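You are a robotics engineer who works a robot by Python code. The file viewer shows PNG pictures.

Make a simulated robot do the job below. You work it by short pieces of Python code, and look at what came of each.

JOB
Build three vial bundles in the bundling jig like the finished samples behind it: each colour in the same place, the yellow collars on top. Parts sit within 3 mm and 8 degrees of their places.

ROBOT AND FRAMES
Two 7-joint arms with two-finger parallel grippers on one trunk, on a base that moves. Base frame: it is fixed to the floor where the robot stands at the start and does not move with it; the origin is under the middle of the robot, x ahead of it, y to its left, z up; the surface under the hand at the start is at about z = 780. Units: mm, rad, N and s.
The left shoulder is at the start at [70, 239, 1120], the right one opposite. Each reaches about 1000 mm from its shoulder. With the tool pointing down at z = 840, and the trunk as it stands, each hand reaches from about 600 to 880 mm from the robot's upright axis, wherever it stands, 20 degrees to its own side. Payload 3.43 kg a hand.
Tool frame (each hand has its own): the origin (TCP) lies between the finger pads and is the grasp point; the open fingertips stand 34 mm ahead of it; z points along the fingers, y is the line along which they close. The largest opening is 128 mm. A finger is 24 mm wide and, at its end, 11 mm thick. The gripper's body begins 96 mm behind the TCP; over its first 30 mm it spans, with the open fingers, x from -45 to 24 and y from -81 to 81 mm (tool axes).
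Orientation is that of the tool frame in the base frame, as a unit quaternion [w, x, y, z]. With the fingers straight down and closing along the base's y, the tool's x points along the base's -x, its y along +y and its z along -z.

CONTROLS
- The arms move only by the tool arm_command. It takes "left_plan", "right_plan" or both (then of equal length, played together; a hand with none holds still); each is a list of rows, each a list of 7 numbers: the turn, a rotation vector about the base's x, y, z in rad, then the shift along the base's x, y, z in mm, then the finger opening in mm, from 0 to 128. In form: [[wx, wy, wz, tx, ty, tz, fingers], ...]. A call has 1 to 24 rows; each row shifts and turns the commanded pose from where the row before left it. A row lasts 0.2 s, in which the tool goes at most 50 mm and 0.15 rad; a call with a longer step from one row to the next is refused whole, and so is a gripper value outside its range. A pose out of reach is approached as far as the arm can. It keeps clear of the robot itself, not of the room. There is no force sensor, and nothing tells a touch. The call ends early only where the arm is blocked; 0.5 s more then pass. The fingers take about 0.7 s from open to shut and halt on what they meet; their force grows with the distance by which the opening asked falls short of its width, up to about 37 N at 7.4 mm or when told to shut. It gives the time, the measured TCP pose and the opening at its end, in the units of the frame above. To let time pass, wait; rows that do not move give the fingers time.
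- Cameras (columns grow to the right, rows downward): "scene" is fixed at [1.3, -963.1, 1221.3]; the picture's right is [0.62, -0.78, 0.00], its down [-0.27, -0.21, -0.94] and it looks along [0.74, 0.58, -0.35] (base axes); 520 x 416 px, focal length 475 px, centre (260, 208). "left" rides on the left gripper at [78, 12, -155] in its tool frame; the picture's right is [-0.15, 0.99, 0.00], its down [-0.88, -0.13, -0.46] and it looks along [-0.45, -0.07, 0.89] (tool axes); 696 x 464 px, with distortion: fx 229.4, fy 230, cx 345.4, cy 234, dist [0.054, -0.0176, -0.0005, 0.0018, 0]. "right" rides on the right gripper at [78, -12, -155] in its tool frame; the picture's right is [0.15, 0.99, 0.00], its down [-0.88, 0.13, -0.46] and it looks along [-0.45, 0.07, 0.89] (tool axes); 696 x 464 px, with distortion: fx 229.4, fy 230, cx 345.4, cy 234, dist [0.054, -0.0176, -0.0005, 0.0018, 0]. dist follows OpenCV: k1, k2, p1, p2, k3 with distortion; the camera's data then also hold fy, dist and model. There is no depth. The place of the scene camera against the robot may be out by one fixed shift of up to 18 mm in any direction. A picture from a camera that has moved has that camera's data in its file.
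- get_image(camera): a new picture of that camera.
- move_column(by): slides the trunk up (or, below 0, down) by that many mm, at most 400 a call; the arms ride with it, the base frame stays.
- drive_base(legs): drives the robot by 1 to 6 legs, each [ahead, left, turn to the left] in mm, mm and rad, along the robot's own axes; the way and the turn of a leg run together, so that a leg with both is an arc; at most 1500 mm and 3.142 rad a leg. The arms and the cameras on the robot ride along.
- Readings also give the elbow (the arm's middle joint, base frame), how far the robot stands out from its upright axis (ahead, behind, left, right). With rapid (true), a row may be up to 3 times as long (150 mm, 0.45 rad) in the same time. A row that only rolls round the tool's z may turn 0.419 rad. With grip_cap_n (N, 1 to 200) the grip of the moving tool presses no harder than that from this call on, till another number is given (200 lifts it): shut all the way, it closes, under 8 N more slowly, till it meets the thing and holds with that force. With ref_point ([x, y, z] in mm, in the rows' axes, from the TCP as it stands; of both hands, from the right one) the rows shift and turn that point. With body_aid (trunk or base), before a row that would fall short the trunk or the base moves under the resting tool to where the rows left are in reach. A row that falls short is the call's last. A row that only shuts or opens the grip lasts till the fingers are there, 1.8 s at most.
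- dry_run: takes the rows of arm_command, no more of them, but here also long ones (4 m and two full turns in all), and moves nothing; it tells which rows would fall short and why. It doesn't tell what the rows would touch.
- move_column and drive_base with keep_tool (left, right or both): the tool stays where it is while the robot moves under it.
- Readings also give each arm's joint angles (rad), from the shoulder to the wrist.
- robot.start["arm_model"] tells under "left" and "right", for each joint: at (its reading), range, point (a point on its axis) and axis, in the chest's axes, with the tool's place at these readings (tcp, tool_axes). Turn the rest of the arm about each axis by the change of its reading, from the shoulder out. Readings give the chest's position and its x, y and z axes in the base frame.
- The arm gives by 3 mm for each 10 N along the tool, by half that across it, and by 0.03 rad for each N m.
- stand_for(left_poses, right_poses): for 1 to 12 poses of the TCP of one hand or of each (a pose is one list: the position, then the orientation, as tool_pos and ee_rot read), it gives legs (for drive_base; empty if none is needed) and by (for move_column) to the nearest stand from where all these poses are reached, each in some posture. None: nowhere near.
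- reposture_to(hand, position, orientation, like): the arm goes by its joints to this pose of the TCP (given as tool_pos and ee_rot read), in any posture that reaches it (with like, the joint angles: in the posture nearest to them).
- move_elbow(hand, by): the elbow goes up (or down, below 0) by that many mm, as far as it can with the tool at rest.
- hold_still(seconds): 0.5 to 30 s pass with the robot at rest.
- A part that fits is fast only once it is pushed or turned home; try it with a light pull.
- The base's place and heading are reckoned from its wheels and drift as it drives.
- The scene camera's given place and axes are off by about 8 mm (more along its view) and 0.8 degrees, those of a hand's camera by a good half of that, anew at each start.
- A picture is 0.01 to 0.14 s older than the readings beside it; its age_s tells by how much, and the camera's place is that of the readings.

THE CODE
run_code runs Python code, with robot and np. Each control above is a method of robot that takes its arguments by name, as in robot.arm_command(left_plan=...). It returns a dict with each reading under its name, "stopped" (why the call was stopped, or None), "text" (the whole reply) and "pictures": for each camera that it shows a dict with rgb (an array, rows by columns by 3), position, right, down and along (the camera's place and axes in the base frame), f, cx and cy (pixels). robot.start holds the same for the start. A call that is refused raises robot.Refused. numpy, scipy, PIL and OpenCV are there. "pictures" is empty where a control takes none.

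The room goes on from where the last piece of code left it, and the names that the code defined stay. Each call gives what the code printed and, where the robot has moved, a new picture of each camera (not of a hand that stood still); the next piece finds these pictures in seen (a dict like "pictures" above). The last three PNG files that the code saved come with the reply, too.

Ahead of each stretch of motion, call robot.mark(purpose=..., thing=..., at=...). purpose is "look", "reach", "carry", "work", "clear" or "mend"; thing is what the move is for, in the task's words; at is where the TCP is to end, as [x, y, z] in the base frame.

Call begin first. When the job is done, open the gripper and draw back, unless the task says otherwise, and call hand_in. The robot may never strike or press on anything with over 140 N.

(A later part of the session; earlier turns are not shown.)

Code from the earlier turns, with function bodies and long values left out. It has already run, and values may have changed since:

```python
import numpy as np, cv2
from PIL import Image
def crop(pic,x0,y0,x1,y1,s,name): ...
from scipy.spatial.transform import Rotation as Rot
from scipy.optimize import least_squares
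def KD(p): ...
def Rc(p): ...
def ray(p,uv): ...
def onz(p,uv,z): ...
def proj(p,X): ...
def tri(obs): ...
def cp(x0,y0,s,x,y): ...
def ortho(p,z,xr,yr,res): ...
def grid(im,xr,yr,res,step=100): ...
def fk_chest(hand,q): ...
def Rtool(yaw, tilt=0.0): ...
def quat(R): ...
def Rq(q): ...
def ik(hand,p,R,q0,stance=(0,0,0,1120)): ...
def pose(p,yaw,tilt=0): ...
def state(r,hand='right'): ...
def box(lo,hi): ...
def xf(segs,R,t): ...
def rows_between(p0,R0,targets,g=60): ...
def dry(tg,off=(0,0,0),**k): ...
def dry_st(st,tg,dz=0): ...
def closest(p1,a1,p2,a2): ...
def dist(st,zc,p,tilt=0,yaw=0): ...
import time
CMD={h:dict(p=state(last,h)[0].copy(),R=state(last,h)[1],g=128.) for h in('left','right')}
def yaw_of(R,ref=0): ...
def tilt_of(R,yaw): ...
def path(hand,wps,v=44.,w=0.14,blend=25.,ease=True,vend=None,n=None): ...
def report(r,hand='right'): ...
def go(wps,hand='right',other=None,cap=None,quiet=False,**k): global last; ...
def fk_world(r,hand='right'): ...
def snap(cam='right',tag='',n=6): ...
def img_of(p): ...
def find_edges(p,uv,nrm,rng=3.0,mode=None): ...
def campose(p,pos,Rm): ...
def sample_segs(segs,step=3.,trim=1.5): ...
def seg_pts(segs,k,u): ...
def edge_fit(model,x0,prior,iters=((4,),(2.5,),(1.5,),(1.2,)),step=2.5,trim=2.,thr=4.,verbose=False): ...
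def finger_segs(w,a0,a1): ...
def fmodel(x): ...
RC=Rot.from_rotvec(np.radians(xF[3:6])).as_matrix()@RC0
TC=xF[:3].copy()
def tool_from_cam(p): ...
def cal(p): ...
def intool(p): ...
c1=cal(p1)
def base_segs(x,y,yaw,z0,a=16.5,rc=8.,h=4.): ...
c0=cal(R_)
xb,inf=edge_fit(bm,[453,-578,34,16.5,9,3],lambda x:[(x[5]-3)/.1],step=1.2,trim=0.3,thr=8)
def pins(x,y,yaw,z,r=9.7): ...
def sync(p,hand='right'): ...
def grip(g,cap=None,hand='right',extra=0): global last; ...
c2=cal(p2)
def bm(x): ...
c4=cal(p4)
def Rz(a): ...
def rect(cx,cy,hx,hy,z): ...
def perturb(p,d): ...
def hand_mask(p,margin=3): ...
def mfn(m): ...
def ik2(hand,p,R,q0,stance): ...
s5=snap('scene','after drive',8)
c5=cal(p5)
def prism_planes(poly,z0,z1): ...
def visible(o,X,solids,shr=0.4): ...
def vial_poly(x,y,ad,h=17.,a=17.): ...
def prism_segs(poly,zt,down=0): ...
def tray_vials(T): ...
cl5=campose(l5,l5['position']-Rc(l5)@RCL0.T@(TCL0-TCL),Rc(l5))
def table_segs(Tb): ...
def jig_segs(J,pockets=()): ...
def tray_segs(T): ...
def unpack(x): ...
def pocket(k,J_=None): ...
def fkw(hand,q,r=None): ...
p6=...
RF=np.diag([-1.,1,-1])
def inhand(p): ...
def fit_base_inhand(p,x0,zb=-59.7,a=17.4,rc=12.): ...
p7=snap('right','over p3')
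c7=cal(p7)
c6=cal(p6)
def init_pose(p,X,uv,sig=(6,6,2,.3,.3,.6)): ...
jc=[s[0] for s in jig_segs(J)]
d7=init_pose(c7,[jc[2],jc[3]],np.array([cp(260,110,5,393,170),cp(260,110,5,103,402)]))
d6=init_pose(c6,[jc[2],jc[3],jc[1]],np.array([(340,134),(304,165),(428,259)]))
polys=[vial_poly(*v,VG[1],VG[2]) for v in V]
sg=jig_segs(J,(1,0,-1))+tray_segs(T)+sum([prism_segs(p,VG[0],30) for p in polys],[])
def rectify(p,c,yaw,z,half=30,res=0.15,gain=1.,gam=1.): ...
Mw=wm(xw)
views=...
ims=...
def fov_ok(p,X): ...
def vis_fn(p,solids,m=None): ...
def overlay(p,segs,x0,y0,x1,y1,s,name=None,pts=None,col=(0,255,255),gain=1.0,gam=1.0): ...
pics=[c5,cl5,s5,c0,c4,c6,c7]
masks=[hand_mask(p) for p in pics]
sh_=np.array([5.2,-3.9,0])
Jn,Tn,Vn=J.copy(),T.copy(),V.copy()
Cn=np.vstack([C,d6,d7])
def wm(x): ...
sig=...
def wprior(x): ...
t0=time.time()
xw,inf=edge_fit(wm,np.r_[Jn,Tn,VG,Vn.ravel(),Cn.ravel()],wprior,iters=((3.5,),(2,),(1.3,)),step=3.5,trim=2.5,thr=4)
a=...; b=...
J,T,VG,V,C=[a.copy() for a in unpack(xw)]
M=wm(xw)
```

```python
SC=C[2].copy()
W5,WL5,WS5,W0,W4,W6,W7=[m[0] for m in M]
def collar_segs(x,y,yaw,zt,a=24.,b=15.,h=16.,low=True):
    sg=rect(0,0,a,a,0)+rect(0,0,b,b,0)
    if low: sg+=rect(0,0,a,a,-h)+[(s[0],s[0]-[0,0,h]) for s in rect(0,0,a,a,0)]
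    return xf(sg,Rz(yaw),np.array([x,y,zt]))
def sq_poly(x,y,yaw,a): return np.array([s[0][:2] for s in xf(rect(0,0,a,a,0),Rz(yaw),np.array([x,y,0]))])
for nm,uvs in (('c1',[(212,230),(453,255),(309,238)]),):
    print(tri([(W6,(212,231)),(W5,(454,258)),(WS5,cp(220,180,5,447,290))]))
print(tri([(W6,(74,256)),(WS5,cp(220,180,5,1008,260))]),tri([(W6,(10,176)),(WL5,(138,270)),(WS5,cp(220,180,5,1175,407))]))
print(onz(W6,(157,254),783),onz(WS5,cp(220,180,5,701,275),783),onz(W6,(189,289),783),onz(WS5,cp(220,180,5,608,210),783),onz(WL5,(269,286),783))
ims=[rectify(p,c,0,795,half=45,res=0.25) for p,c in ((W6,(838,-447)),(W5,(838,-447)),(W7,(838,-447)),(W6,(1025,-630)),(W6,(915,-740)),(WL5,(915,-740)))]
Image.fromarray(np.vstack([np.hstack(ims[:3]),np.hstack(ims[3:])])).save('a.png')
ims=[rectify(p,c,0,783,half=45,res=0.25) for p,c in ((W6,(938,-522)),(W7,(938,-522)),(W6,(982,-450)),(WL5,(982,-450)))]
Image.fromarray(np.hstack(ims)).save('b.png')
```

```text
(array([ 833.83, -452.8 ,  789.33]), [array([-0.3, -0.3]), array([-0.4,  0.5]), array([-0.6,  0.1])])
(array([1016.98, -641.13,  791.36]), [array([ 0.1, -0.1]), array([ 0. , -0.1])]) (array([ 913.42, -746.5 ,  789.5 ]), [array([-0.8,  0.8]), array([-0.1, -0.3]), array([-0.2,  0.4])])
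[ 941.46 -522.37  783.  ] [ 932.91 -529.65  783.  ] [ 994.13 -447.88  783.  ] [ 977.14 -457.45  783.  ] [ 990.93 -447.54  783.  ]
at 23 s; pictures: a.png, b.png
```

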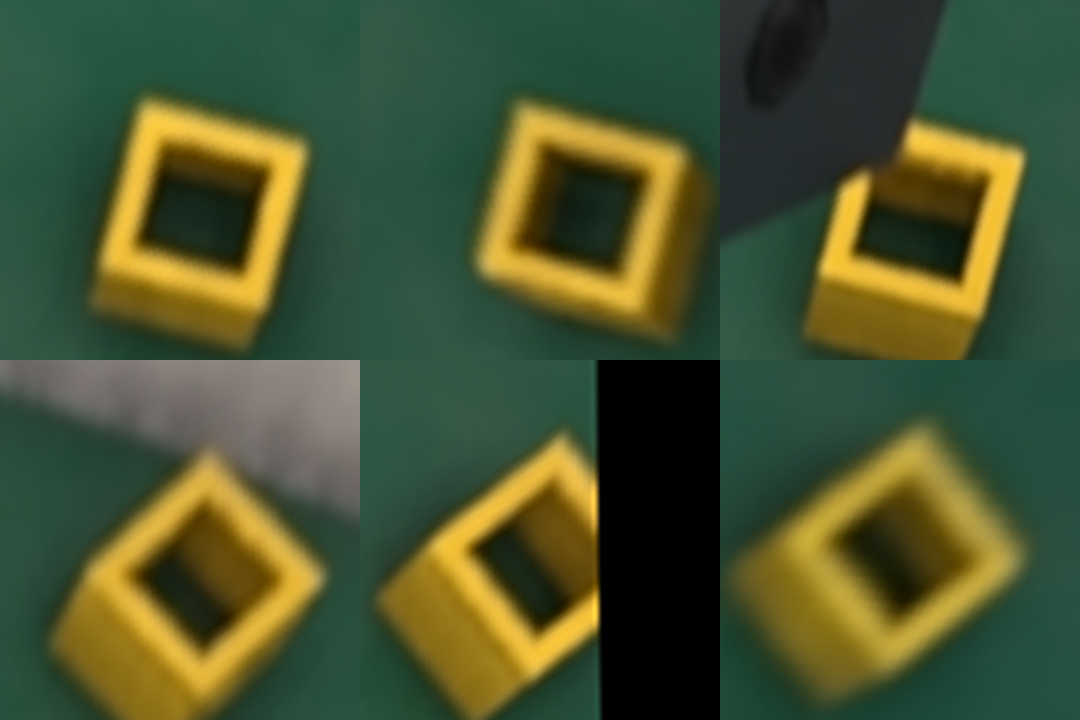

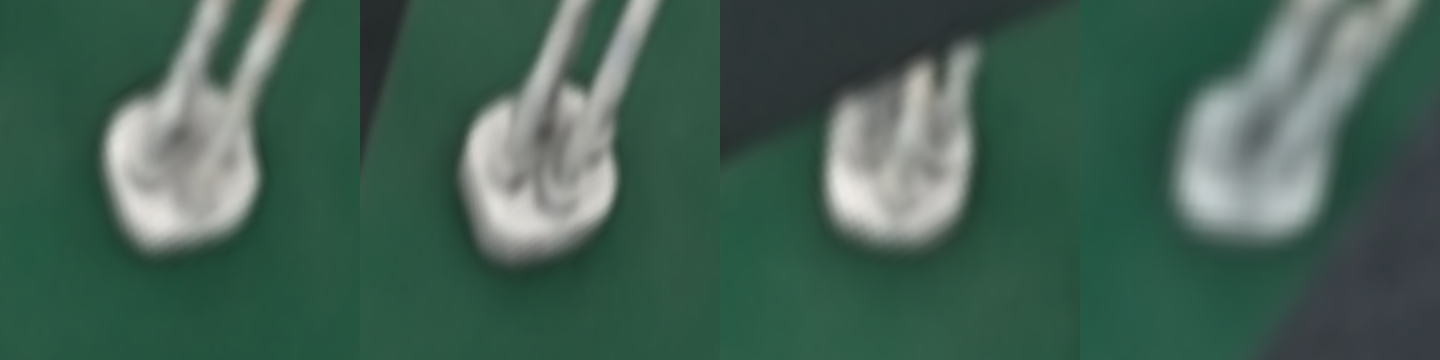

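```python
cpics=[W5,W6,W7,WS5,WL5]; cmask=[hand_mask(p) for p in cpics]
def cm(x):
    Cs=x[:9].reshape(3,3); zt,a,b,h=x[9:13]
    sg=sum([collar_segs(*c,zt,a,b,h) for c in Cs],[]); sol=[prism_planes(sq_poly(*c,a),zt-h,zt-0.6) for c in Cs]
    return [(p,sg,vis_fn(p,sol,m)) for p,m in zip(cpics,cmask)]
xc,inf=edge_fit(cm,[833.5,-452.5,-14,1017,-641,-47,913.4,-746.5,-52,790.5,21,13.5,14],lambda x:[0],step=2,trim=2,thr=5)
print(xc,inf['sd'],inf['rms'],inf['n'])
def em(x):
    o=Rz(x[1])@[x[0],0,0]+[0,0,x[2]]; d=Rz(x[1])@[0,1,0]
    return [(p,[(o-d*440,o+d*350)],vis_fn(p,[],hand_mask(p))) for p in (W6,W7,W4,W0,WL5,W5)]
print([ (Rz(19.84)@onz(p,u,778)).round(1) for p,u in ((W6,(440,178)),(W7,(470,170)),(W4,(450,158)),(WL5,(500,106)))])
Mc=cm(xc)
Image.fromarray(np.hstack([overlay(W6,Mc[0][1],0,150,240,290,4),overlay(W7,Mc[0][1],110,245,200,301,10)])).save('a.png')
overlay(WS5,Mc[0][1],285,215,480,285,7,'b.png')
```

```text
[ 835.17 -454.32  -15.02 1021.98 -640.24  -46.33  915.25 -746.57  -51.95  789.79   21.77   14.28   14.35] [0.09 0.04 0.16 0.13 0.1  0.33 0.09 0.09 0.23 0.07 0.03 0.05 0.08] [0.26, 0.12, 0.19, 0.31, 0.28] [163, 500, 155, 525, 208]
[array([565.6,  23. , 778. ]), array([562.3, -28.3, 778. ]), array([ 566.5, -254.5,  778. ]), array([563.7, 259.7, 778. ])]
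at 23 s; pictures: a.png, b.png
```

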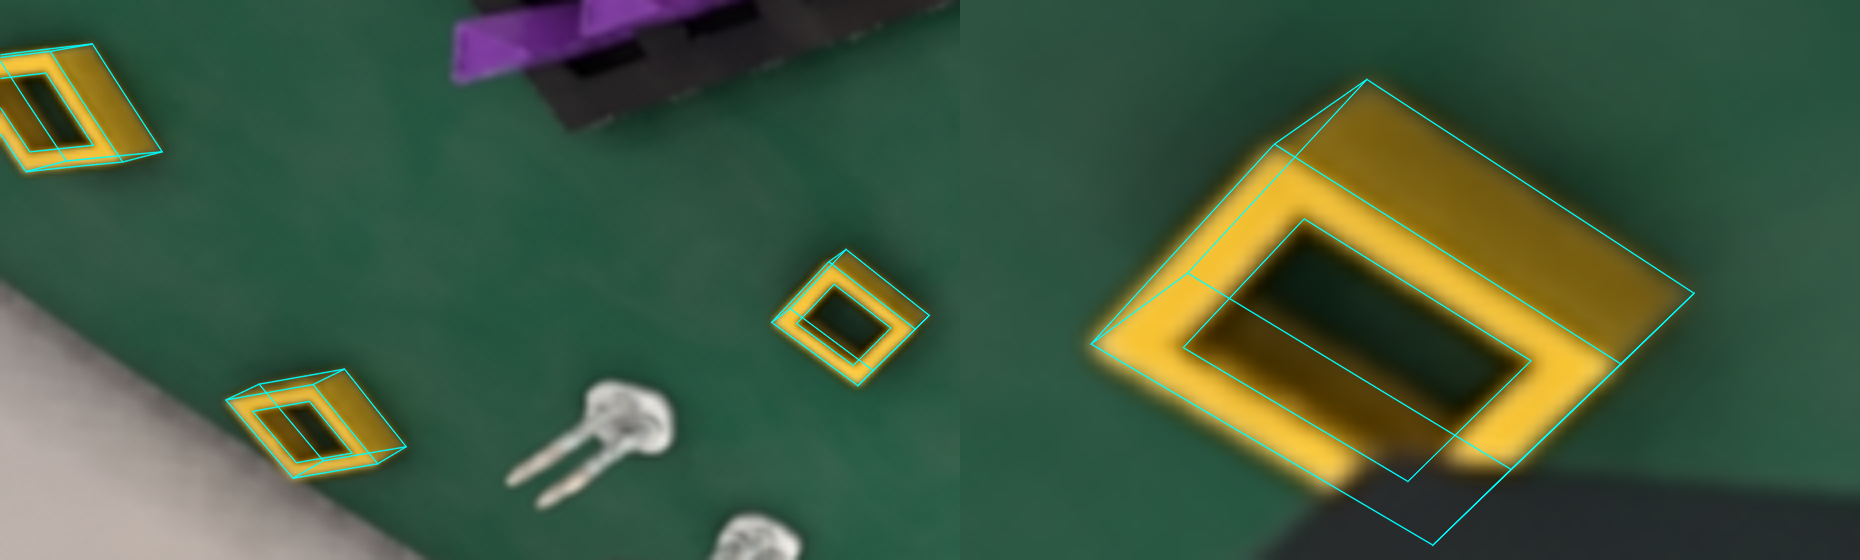

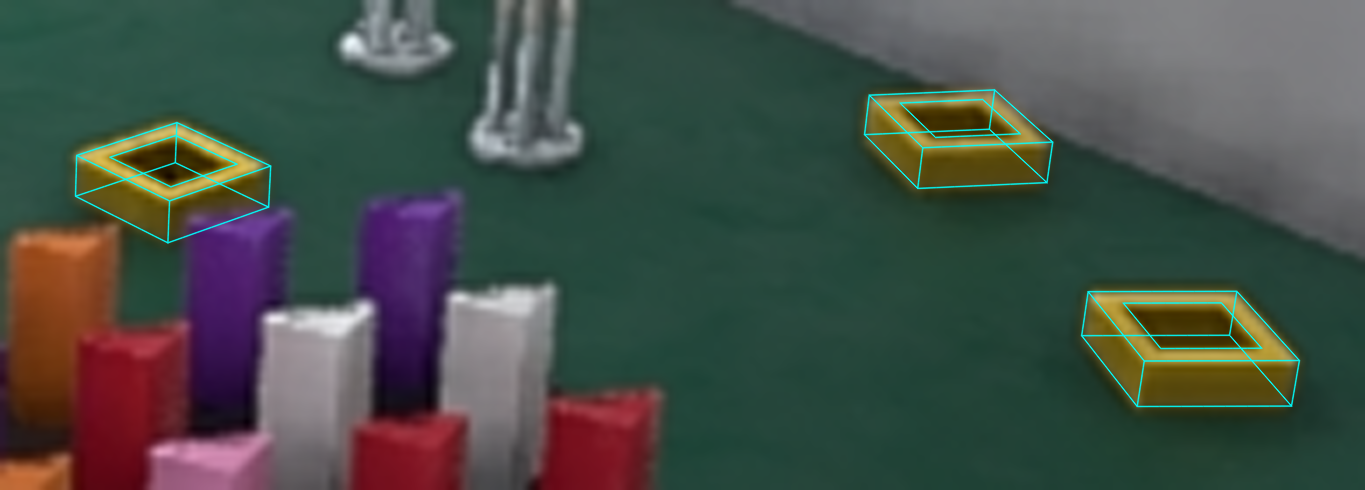

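```python
def tool_of(q):
    Rt=Rc(q)@RC.T; return q['position']-Rt@TC,Rt
def sync_to(q,rot=True):
    t,Rt=tool_of(q); c=CMD['right']; c['p']=t.copy()
    if rot: c['R']=Rt; c['yaw']=yaw_of(Rt,c['yaw'])
INTRAY=list(range(12))
def scene_model(extra_sol=()):
    polys=[vial_poly(*V[i],VG[1],VG[2]) for i in INTRAY]
    sg=jig_segs(J)+sum([prism_segs(p,VG[0],30) for p in polys],[])
    sol=[prism_planes(p,785,VG[0]) for p in polys]+list(extra_sol)
    return sg,sol
def locate(p,held=None,extra_sol=(),sig=(3,3,1.5,.2,.2,.25),d0=None,sg=None,first=4,quiet=False):
    c=cal(p); m=hand_mask(p)
    if held is not None: m[held[1]:held[3],held[0]:held[2]]=False
    sg0,sol=scene_model(extra_sol); sg=sg0 if sg is None else sg
    def f(d):
        q=perturb(c,d); return [(q,sg,vis_fn(q,sol,m))]
    d,inf=edge_fit(f,np.zeros(6) if d0 is None else d0,lambda d:d/np.array(sig),iters=((first,),(2.5,),(1.5,),(1.2,)),step=3,trim=2.5,thr=4)
    q=perturb(c,d); t,Rt=tool_of(q); q['tw'],q['Rw']=t,Rt; q['d']=d
    if not quiet: print('locate d',d,'sd',inf['sd'],'rms',inf['rms'],inf['n'],'| tcp',t,'vs cmd',t-CMD['right']['p'],'rot',np.degrees(Rot.from_matrix(Rt@CMD['right']['R'].T).as_rotvec()))
    return q
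HB=(320,183,368,230)
w7=locate(p7,HB)
sync_to(w7)
off=np.array([-1.2,-0.4]); yb=J[2]+45
tg=pocket(3)-Rz(yb)[:2,:2]@off; print(tg)
go([((*tg,864),yb,0,0)])
p8=snap('right','rim p3'); w8=locate(p8,HB)
s8=snap('scene'); ws8=perturb(s8,SC)
t,Rt=w8['tw'],w8['Rw']
bs=xf(base_segs(*off,45,-60,17.4,12,0)+box((-12,9.3,-34),(12,20.3,0))+box((-12,-20.3,-34),(12,-9.3,0)),Rt@RF,t)
a=overlay(w8,jig_segs(J,(1,0,-1)),290,150,400,260,7); b=overlay(ws8,jig_segs(J,(-1,))+bs,165,210,235,280,11)
Image.fromarray(np.hstack([a,b])).save('a.png')
```

```text
locate d [-0.52  0.23  0.49  0.04 -0.    0.09] sd [0.27 0.3  0.23 0.07 0.07 0.02] rms [0.18] [343] | tcp [ 616.46 -311.88  870.68] vs cmd [-0.99 -1.52 -1.32] rot [-0.05 -0.11  0.18]
[ 622.83 -315.48]
right t=23.7 tcp [ 621.5 -314.7  865.7] err [-1.33  0.78  1.7 ] rot err deg [ 0.    0.   -0.34] w 18.5 q [ 1.33  0.79 -1.58  2.3   1.32 -1.55  1.15] stopped None
locate d [-0.3   0.37 -0.14 -0.06  0.    0.02] sd [0.25 0.28 0.21 0.07 0.07 0.02] rms [0.16] [337] | tcp [ 623.54 -315.46  864.91] vs cmd [0.71 0.02 0.91] rot [-0.08 -0.01 -0.25]
at 24 s; pictures: scene, right, a.png
```

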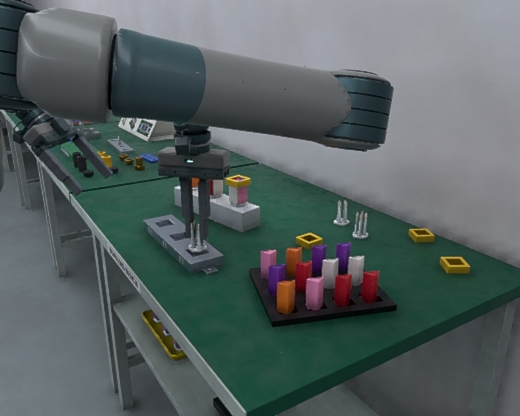

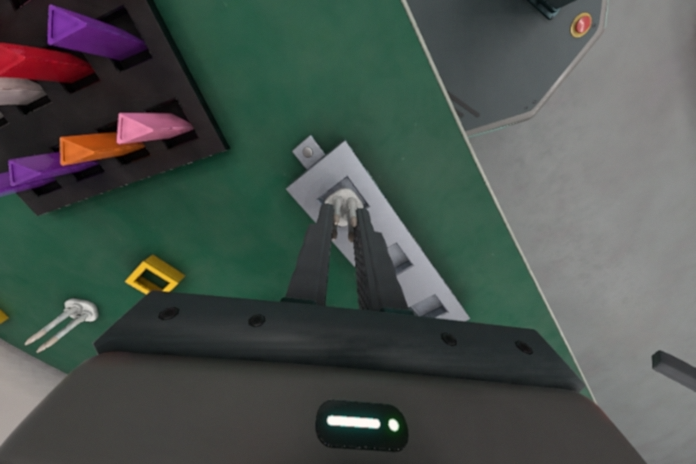

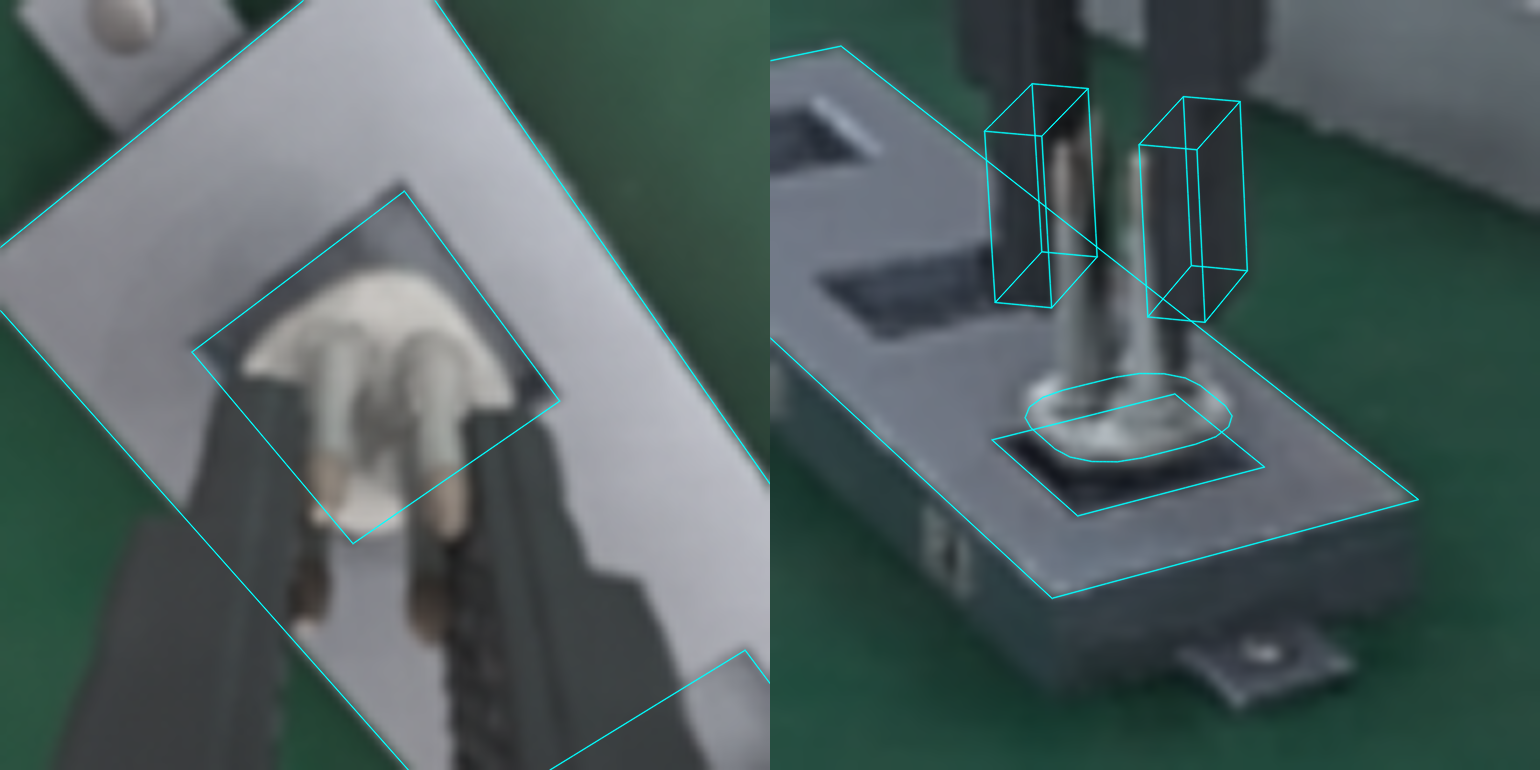

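```python
go([((tg[0]-0.4,tg[1],843.5),yb,0,0)],v=12)
p9=snap('right','in p3'); w9=locate(p9,HB)
for p in (p8,p9):
    x,inf=fit_base_inhand(p,[-1.5,-.4,45]); print(p['tag'],x,inf['rms'],inf['n'])
s9=snap('scene'); ws9=perturb(s9,SC)
t,Rt=w9['tw'],w9['Rw']
bs=xf(base_segs(*off,45,-60,17.4,12,0)+box((-12,9.3,-34),(12,20.3,0))+box((-12,-20.3,-34),(12,-9.3,0)),Rt@RF,t)
a=overlay(w9,jig_segs(J,(1,0,-1)),290,150,400,260,7); b=overlay(ws9,jig_segs(J,(-1,))+bs,165,210,235,280,11)
Image.fromarray(np.hstack([a,b])).save('a.png')
```

```text
right t=24.6 tcp [ 622.3 -315.8  847.4] err [-0.13 -0.32  3.9 ] rot err deg [ 0.    0.   -0.34] w 18.6 q [ 1.31  0.79 -1.62  2.28  1.28 -1.52  1.14] stopped None
locate d [ 1.71  0.8  -0.55 -0.    0.03 -0.02] sd [0.3  0.3  0.25 0.08 0.09 0.02] rms [0.18] [267] | tcp [ 623.94 -316.28  846.42] vs cmd [ 1.51 -0.8   2.92] rot [-0.05  0.07 -0.27]
rim p3 [-1.13 -0.17 44.01] [0.15] [64]
in p3 [-2.35  0.6  46.3 ] [0.32] [57]
at 25 s; pictures: scene, right, a.png
```

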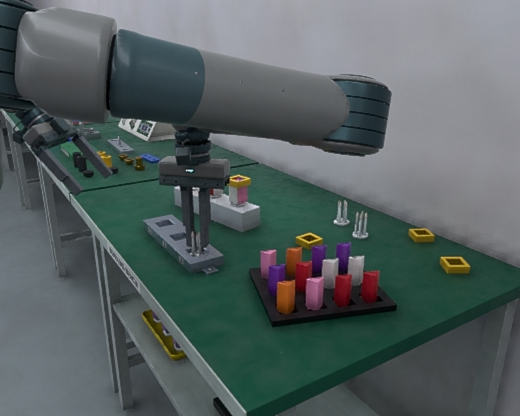

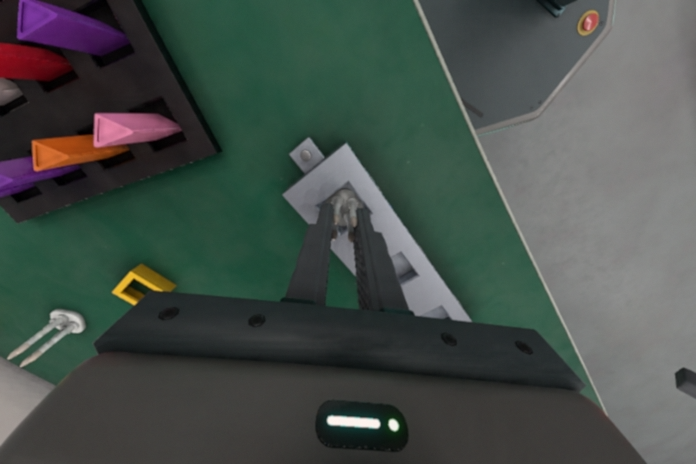

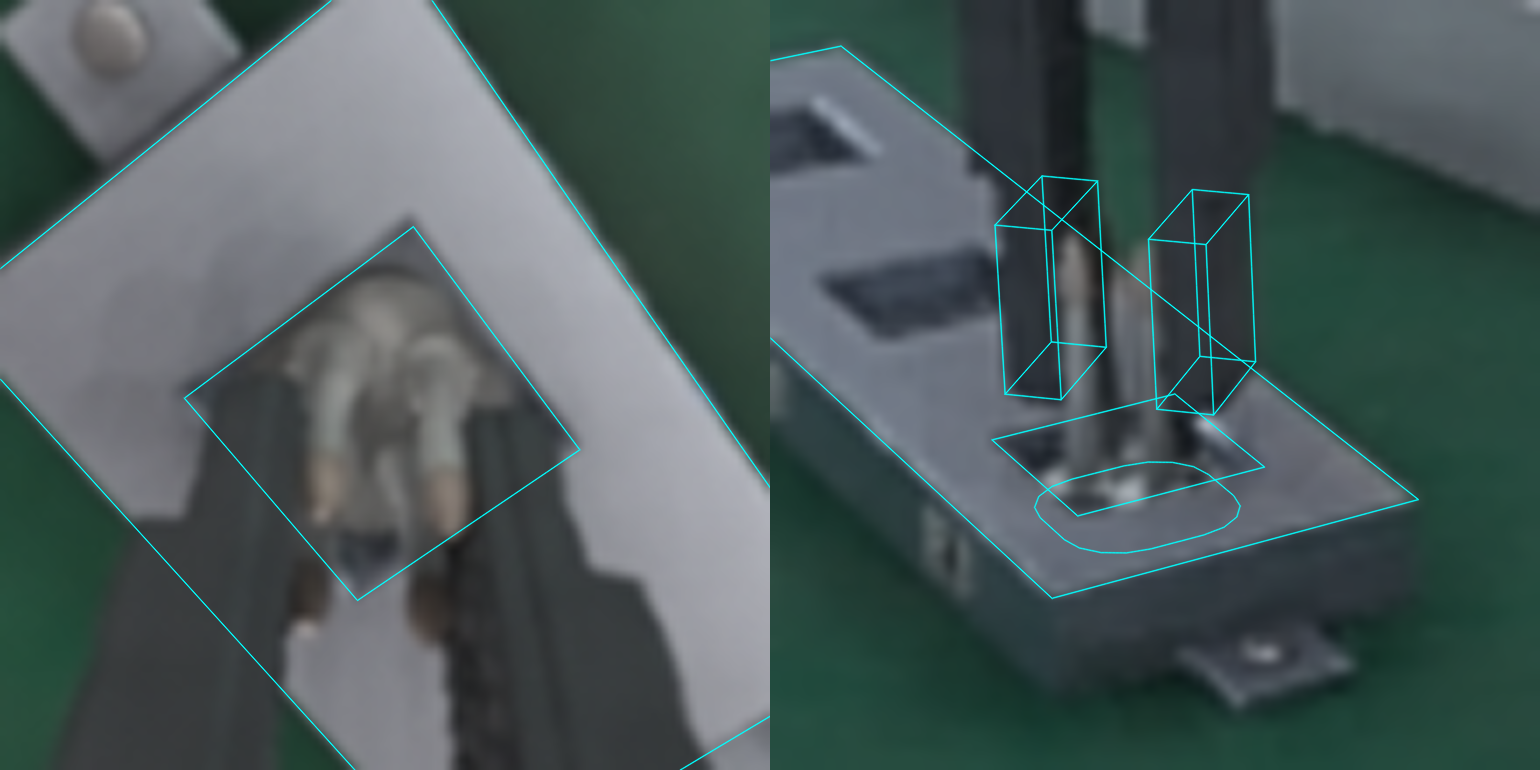

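```python
ZT=777.
def bfit(x0,views):
    def f(x): return [(p,base_segs(x[0],x[1],x[2],ZT,17.4,12,3),mfn(hand_mask(p))) for p in views]
    return edge_fit(f,x0,lambda x:[(x[2]-x0[2])/10],iters=((3,),(2,),(1.3,)),step=1.2,trim=.3,thr=6)
B3,inf=bfit([944,-524,21],[W6,W7,w9]); print(B3,inf['sd'],inf['rms'])
B2,inf=bfit([995,-450,-5],[W6,WL5]); print(B2,inf['sd'],inf['rms'])
print('sample top',tri([(WL5,cp(305,200,8,256,388)),(WS5,cp(160,150,10,782,283)),(W5,(607,304))]))
print('tips',tri([(w9,(8,358)),(W6,(127,270))]),tri([(w9,(20,366)),(W6,(134,276))]))
zb=ZT+60
wp=[((tg[0],tg[1],915),yb,0,40),((800,-430,925),0,0,46),((B3[0],B3[1],925),B3[2]-45,0,50),((B3[0],B3[1],893),B3[2]-45,0,50)]
rows,_=path('right',wp,blend=40); print(len(rows),robot.dry_run(right_plan=rows+[[0,0,0,0,0,-57,40]])['text'])
print(robot.dry_run(right_plan=rows+[[0,0,0,B2[0]-B3[0],B2[1]-B3[1],0,40],[0,0,1.1,0,0,-57,40]])['text'])
```

```text
[ 945.39 -524.04   19.3 ] [0.12 0.07 0.99] [0.5, 0.32, 0.34]
[ 988.84 -450.26   -9.56] [0.18 0.13 1.7 ] [0.21, 0.42]
sample top (array([ 827.16, -254.11,  890.93]), [array([-0.4,  0.4]), array([-0.1,  0.9]), array([1.6, 1. ])])
tips (array([ 949.51, -533.92,  832.88]), [array([0.1, 0.1]), array([-0.1, -0. ])]) (array([ 956.2 , -521.58,  833.15]), [array([0.1, 0.1]), array([-0.1, -0.1])])
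14 every row is in reach
every row is in reach
at 25 s; pictures: scene
```

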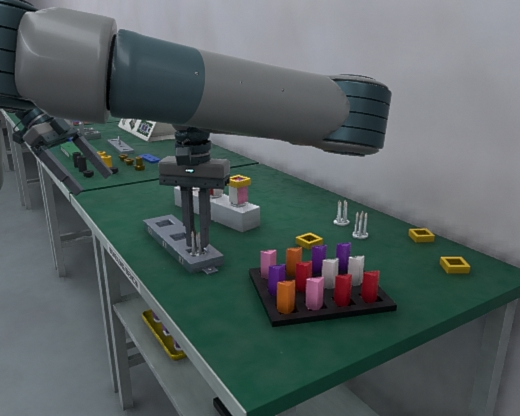

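```python
robot.mark(purpose='clear',thing='white pin base',at=[tg[0],tg[1],925])
grip(36)
p10=snap('right','released b1',8); w10=locate(p10,(320,180,372,245))
robot.mark(purpose='reach',thing='white pin base',at=[B3[0],B3[1],zb])
wp=[((tg[0],tg[1],925),yb,0,40),((B3[0],B3[1],925),B3[2]-45,0,50),((B3[0],B3[1],888),B3[2]-45,0,50)]
go(wp,blend=30)
p11=snap('right','over b3'); c11=cal(p11); print(c11['tt'])
x,inf=bfit(B3,[c11]); print(x,inf['sd'],inf['rms'])
a=overlay(w10,jig_segs(J,(1,0,-1)),290,150,400,260,7)
b=overlay(c11,base_segs(*x,ZT,17.4,12,3)+list(zip(pins(*x,ZT+5,10),pins(*x,ZT+57,10))),290,150,400,260,7)
Image.fromarray(np.hstack([a,b])).save('a.png')
```

```text
right t=25.4 tcp [ 622.3 -314.2  844.9] err [-0.13  1.28  1.4 ] rot err deg [-0.14  0.09 -0.34] w 36.4 q [ 1.31  0.78 -1.62  2.27  1.28 -1.52  1.14] stopped None
locate d [ 1.61  0.86 -0.9   0.09 -0.01  0.11] sd [0.33 0.26 0.24 0.07 0.1  0.02] rms [0.15] [255] | tcp [ 624.83 -315.55  843.38] vs cmd [ 2.39 -0.07 -0.12] rot [-0.11  0.22 -0.24]
right t=28.8 tcp [ 946.9 -524.1  889.7] err [ 1.51 -0.06  1.7 ] rot err deg [-0.22  0.05 -0.07] w 50.3 q [ 1.42  0.7  -1.46  1.01  1.46 -1.52  0.83] stopped None
[ 947.47 -523.17  889.53]
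[ 947.42 -522.91    2.48] [0.17 0.22 1.89] [0.68]
at 29 s; pictures: scene, right, a.png
```

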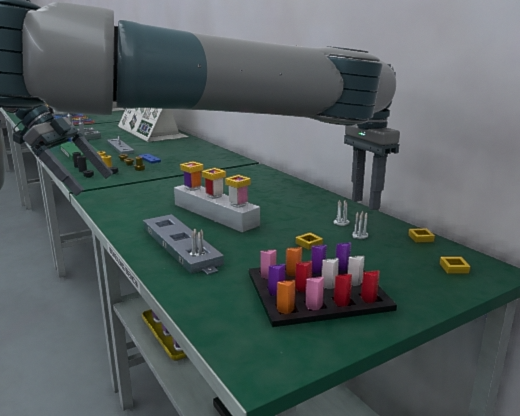

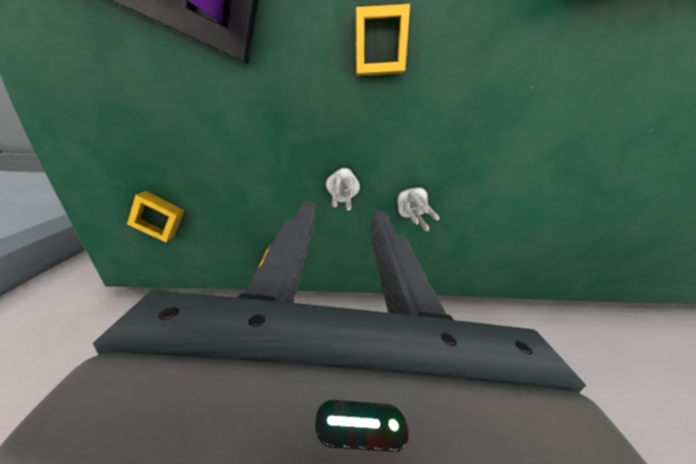

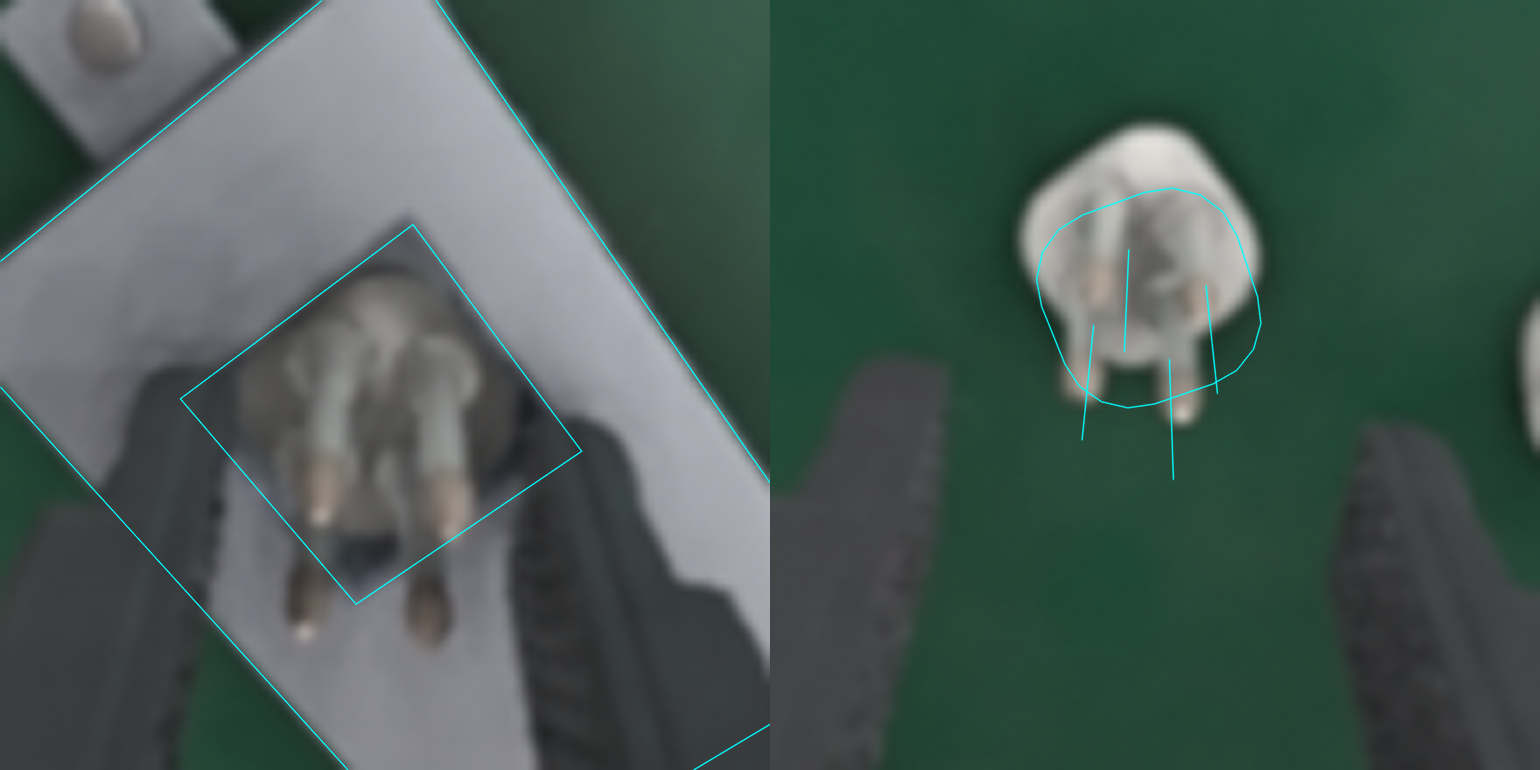

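```python
u0=onz(c11,cp(290,150,7,1140-770,243),ZT+3)
def bfit2(c,x0,zt):
    f=lambda x:[(c,base_segs(x[0],x[1],x[2],zt,x[3],12,3),mfn(hand_mask(c)))]
    return edge_fit(f,[*x0,17.4],lambda x:[(x[2]-x0[2])/10],iters=((3,),(2,),(1.3,)),step=1.2,trim=.3,thr=6)
B3l,inf=bfit2(c11,[u0[0],u0[1],17],ZT); print(B3l,inf['sd'],inf['rms'])
u0=onz(c11,(412,203),ZT+3)
B2l,inf=bfit2(c11,[u0[0],u0[1],-8],ZT); print(B2l,inf['sd'],inf['rms'])
print('fk',fkw('right',p11['q'])[0], 'fk p10',fkw('right',p10['q'])[0],w10['tw'])
def cfit(c,x0,fix=(21.77,14.28,14.35)):
    def f(x):
        sol=[prism_planes(sq_poly(*x[:3],fix[0]),x[3]-fix[2],x[3]-.6)]
        return [(c,collar_segs(*x[:4],*fix),vis_fn(c,sol))]
    return edge_fit(f,x0,lambda x:[0],iters=((4,),(2.5,),(1.5,),(1.2,)),step=2,trim=2,thr=5)
u0=onz(c11,(382,34),790); k1,inf=cfit(c11,[u0[0],u0[1],-15,790]); print(k1,inf['sd'],inf['rms'])
u0=onz(c11,(152,218),790); k3,inf=cfit(c11,[u0[0],u0[1],-52,790]); print(k3,inf['sd'],inf['rms'])
sg=collar_segs(*k1,21.77,14.28,14.35)+collar_segs(*k3,21.77,14.28,14.35)
for b in (B3l,B2l): sg+=base_segs(*b[:3],ZT,b[3],12,3)+list(zip(pins(*b[:3],ZT+5,10),pins(*b[:3],ZT+57,10)))
overlay(c11,sg,110,0,460,260,4,'a.png')
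overlay(c11,[],340,0,425,85,10,'b.png',gam=0.7)
```

```text
[ 938.71 -521.71   17.4    17.59] [0.08 0.07 0.85 0.04] [0.08]
[ 984.02 -448.05   -5.13   17.66] [0.09 0.07 0.89 0.05] [0.11]
fk [ 944.71 -521.49  892.44] fk p10 [ 621.58 -313.37  848.66] [ 624.83 -315.55  843.38]
[ 827.75 -451.59  -15.21  788.95] [0.08 0.1  0.18 0.47] [0.39]
[ 908.82 -745.72  -51.68  790.79] [0.09 0.45 0.21 0.48] [0.18]
at 29 s; pictures: a.png, b.png
```

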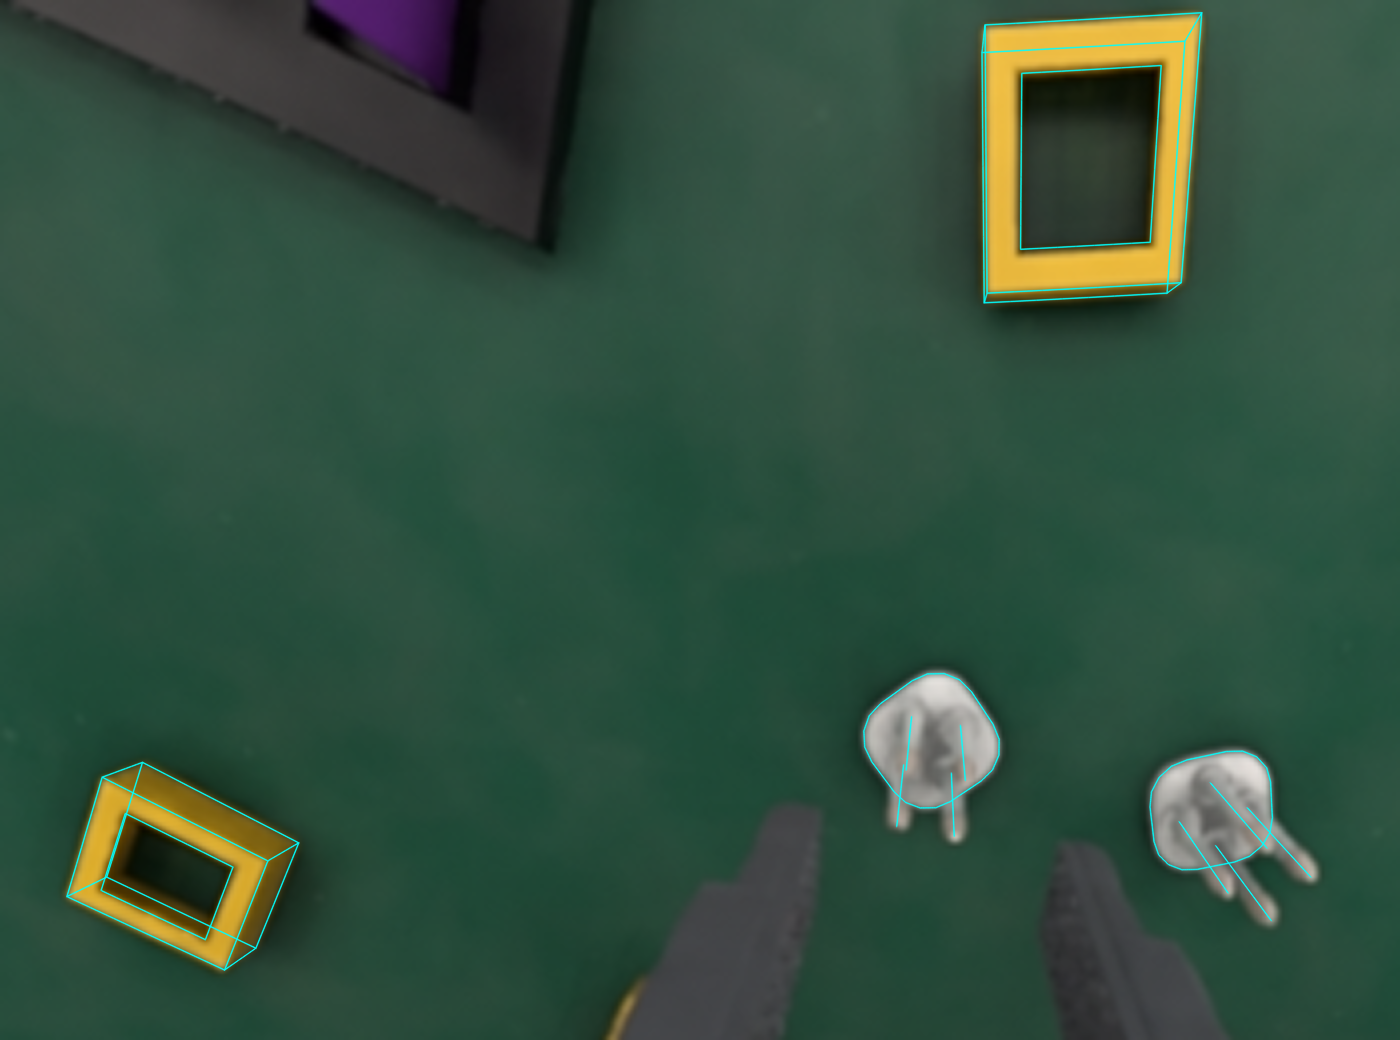

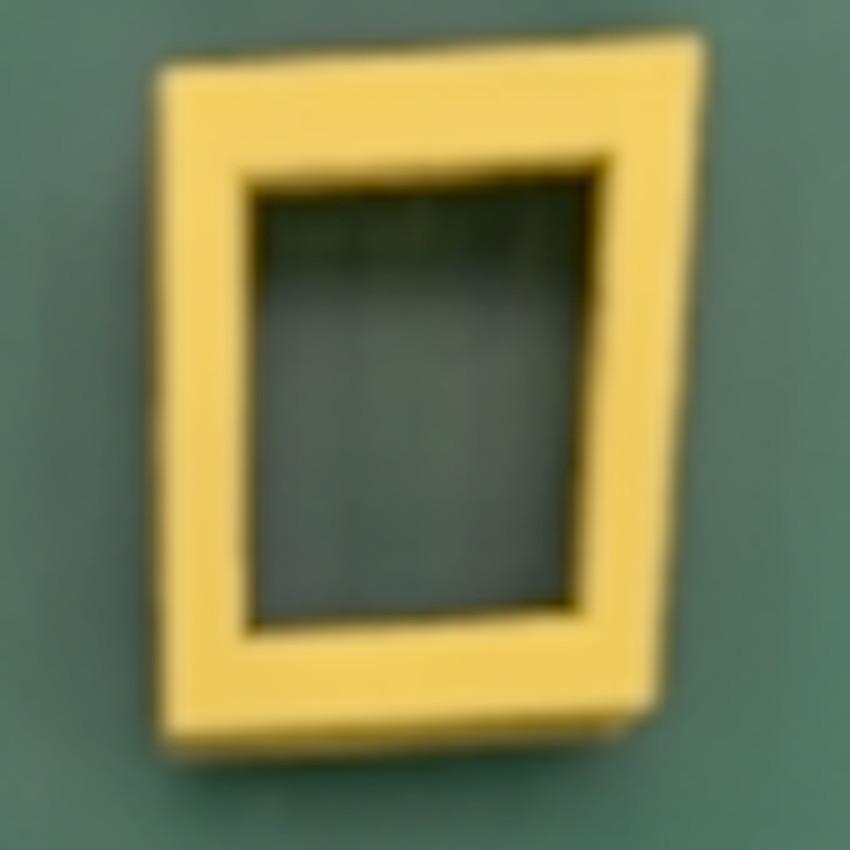

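```python
sync_to(c11)
go([((938.7,-521.7,872),-27.4,0,44),((938.7,-521.7,837),-27.4,0,36)],blend=8,v=30)
p12=snap('right','at b3'); c12=cal(p12); print(c12['tt'])
x,inf=fit_base_inhand(p12,[0,0,45],zb=-60); print(x,inf['rms'],inf['n'])
overlay(inhand(p12),base_segs(*x,-60,17.4,12,3)+list(zip(pins(*x,-55,10),pins(*x,-3,10))),295,175,395,275,8,'a.png')
```

```text
right t=30.4 tcp [ 936.3 -521.   837.1] err [-2.4  0.7  0.1] rot err deg [ 0.58 -0.02 -0.48] w 36.1 q [ 1.37  0.71 -1.51  1.04  1.48 -1.43  0.89] stopped None
[ 936.37 -521.53  836.77]
[ 1.93 -0.84 44.74] [0.26] [97]
at 30 s; pictures: scene, right, a.png
```

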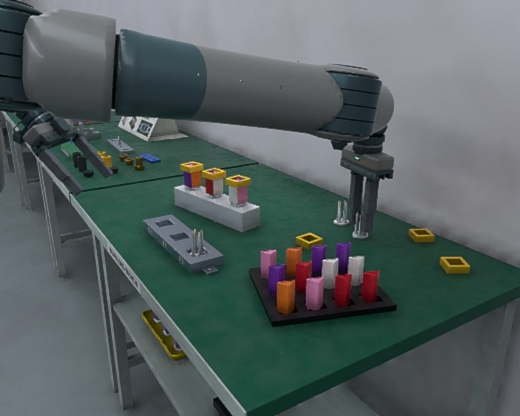

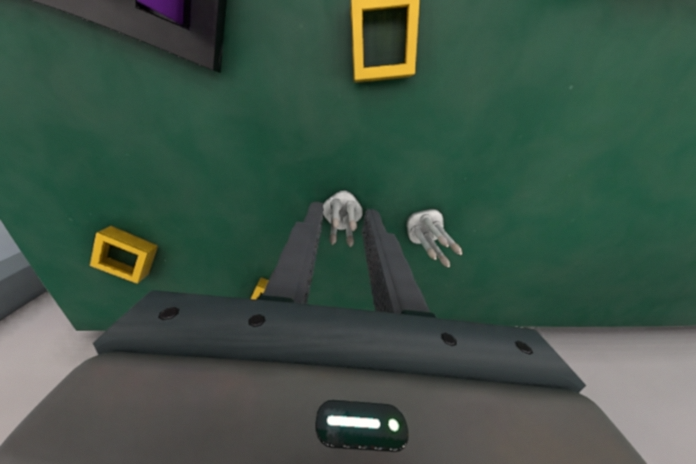

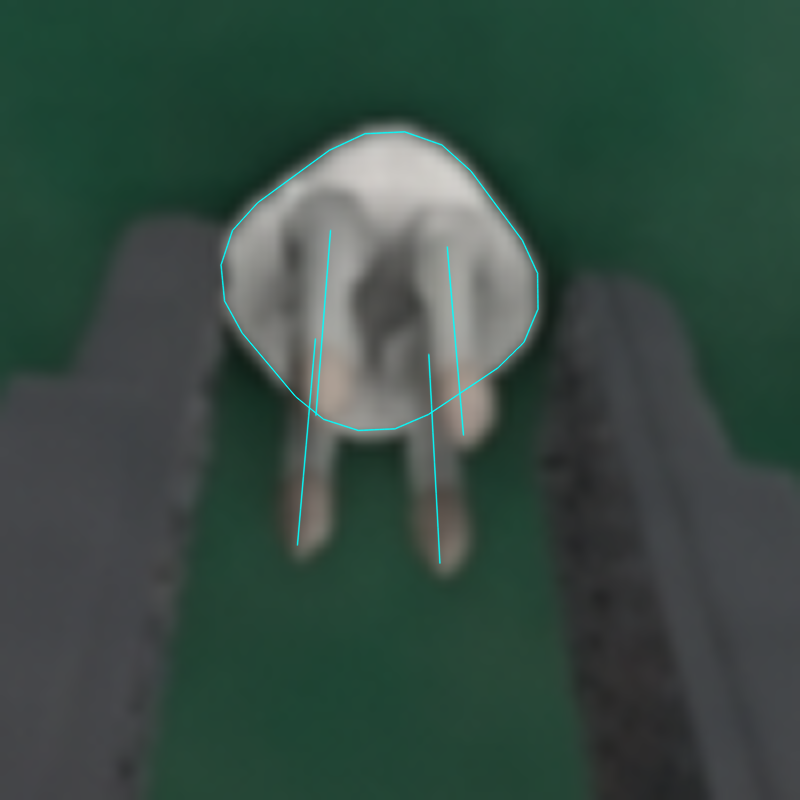

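```python
grip(0,cap=18)
p13=snap('right','gripped b3'); x,inf=fit_base_inhand(p13,x,zb=-60); print(x,inf['rms'],inf['n']); off=x[:2].copy()
# from here on CMD stays the true commanded pose; measured offsets are applied to the targets
c=CMD['right']; c['p']=c['p']-np.array([1.09,-0.65,0.21]); c['R']=Rot.from_rotvec(np.radians([0.25,0.06,-0.11])).as_matrix()@c['R']
BJ=np.array([0,-1.6,-1.1])
tg=pocket(2)-Rz(yb)[:2,:2]@off
robot.mark(purpose='carry',thing='white pin base',at=[*tg,846])
a=np.r_[tg,868]-BJ; p0=c['p']
go([((p0[0],p0[1],925),-27.4,0,0),((a[0],a[1],925),yb,0,0),(a,yb,0,0)],blend=28)
def base_solid(k,top=845): return prism_planes(sq_poly(*pocket(k),J[2]+45,11),786,top)
p14=snap('right','over p2'); w14=locate(p14,HB,[base_solid(3)])
x,inf=fit_base_inhand(p14,x,zb=-60); print(x,inf['rms'],inf['n'])
s=snap('scene'); ws=perturb(s,SC); t,Rt=w14['tw'],w14['Rw']
bs=xf(base_segs(*off,45,-60,17.4,12,0)+box((-12,9.3,-34),(12,20.3,0))+box((-12,-20.3,-34),(12,-9.3,0)),Rt@RF,t)
print('base bottom error',(t+Rt@RF@np.r_[off,-60])[:2]-pocket(2))
a=overlay(w14,jig_segs(J,(1,0,-1)),250,90,420,260,5); b=overlay(ws,jig_segs(J,(0,))+bs,140,190,225,275,10)
Image.fromarray(np.hstack([a,b])).save('a.png')
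```

```text
right t=31.6 tcp [ 937.1 -520.6  837.2] err [-1.6  1.1  0.2] rot err deg [ 0.53  0.23 -0.51] w 18.4 q [ 1.37  0.7  -1.51  1.03  1.48 -1.43  0.88] stopped None
[ 2.13  0.17 45.22] [0.11] [57]
right t=35.1 tcp [ 650.6 -229.8  871. ] err [0.   1.35 1.9 ] rot err deg [0.06 0.25 0.02] w 18.4 q [ 1.36  0.57 -1.59  2.13  1.35 -1.55  1.2 ] stopped None
locate d [ 2.03  1.76  1.6  -0.08  0.19  0.2 ] sd [0.61 0.36 0.27 0.07 0.15 0.03] rms [0.08] [191] | tcp [ 652.48 -230.18  870.38] vs cmd [1.88 0.97 1.28] rot [0.01 0.47 0.15]
[ 2.77  0.22 45.45] [0.29] [54]
base bottom error [1.39 2.58]
at 35 s; pictures: scene, right, a.png
```

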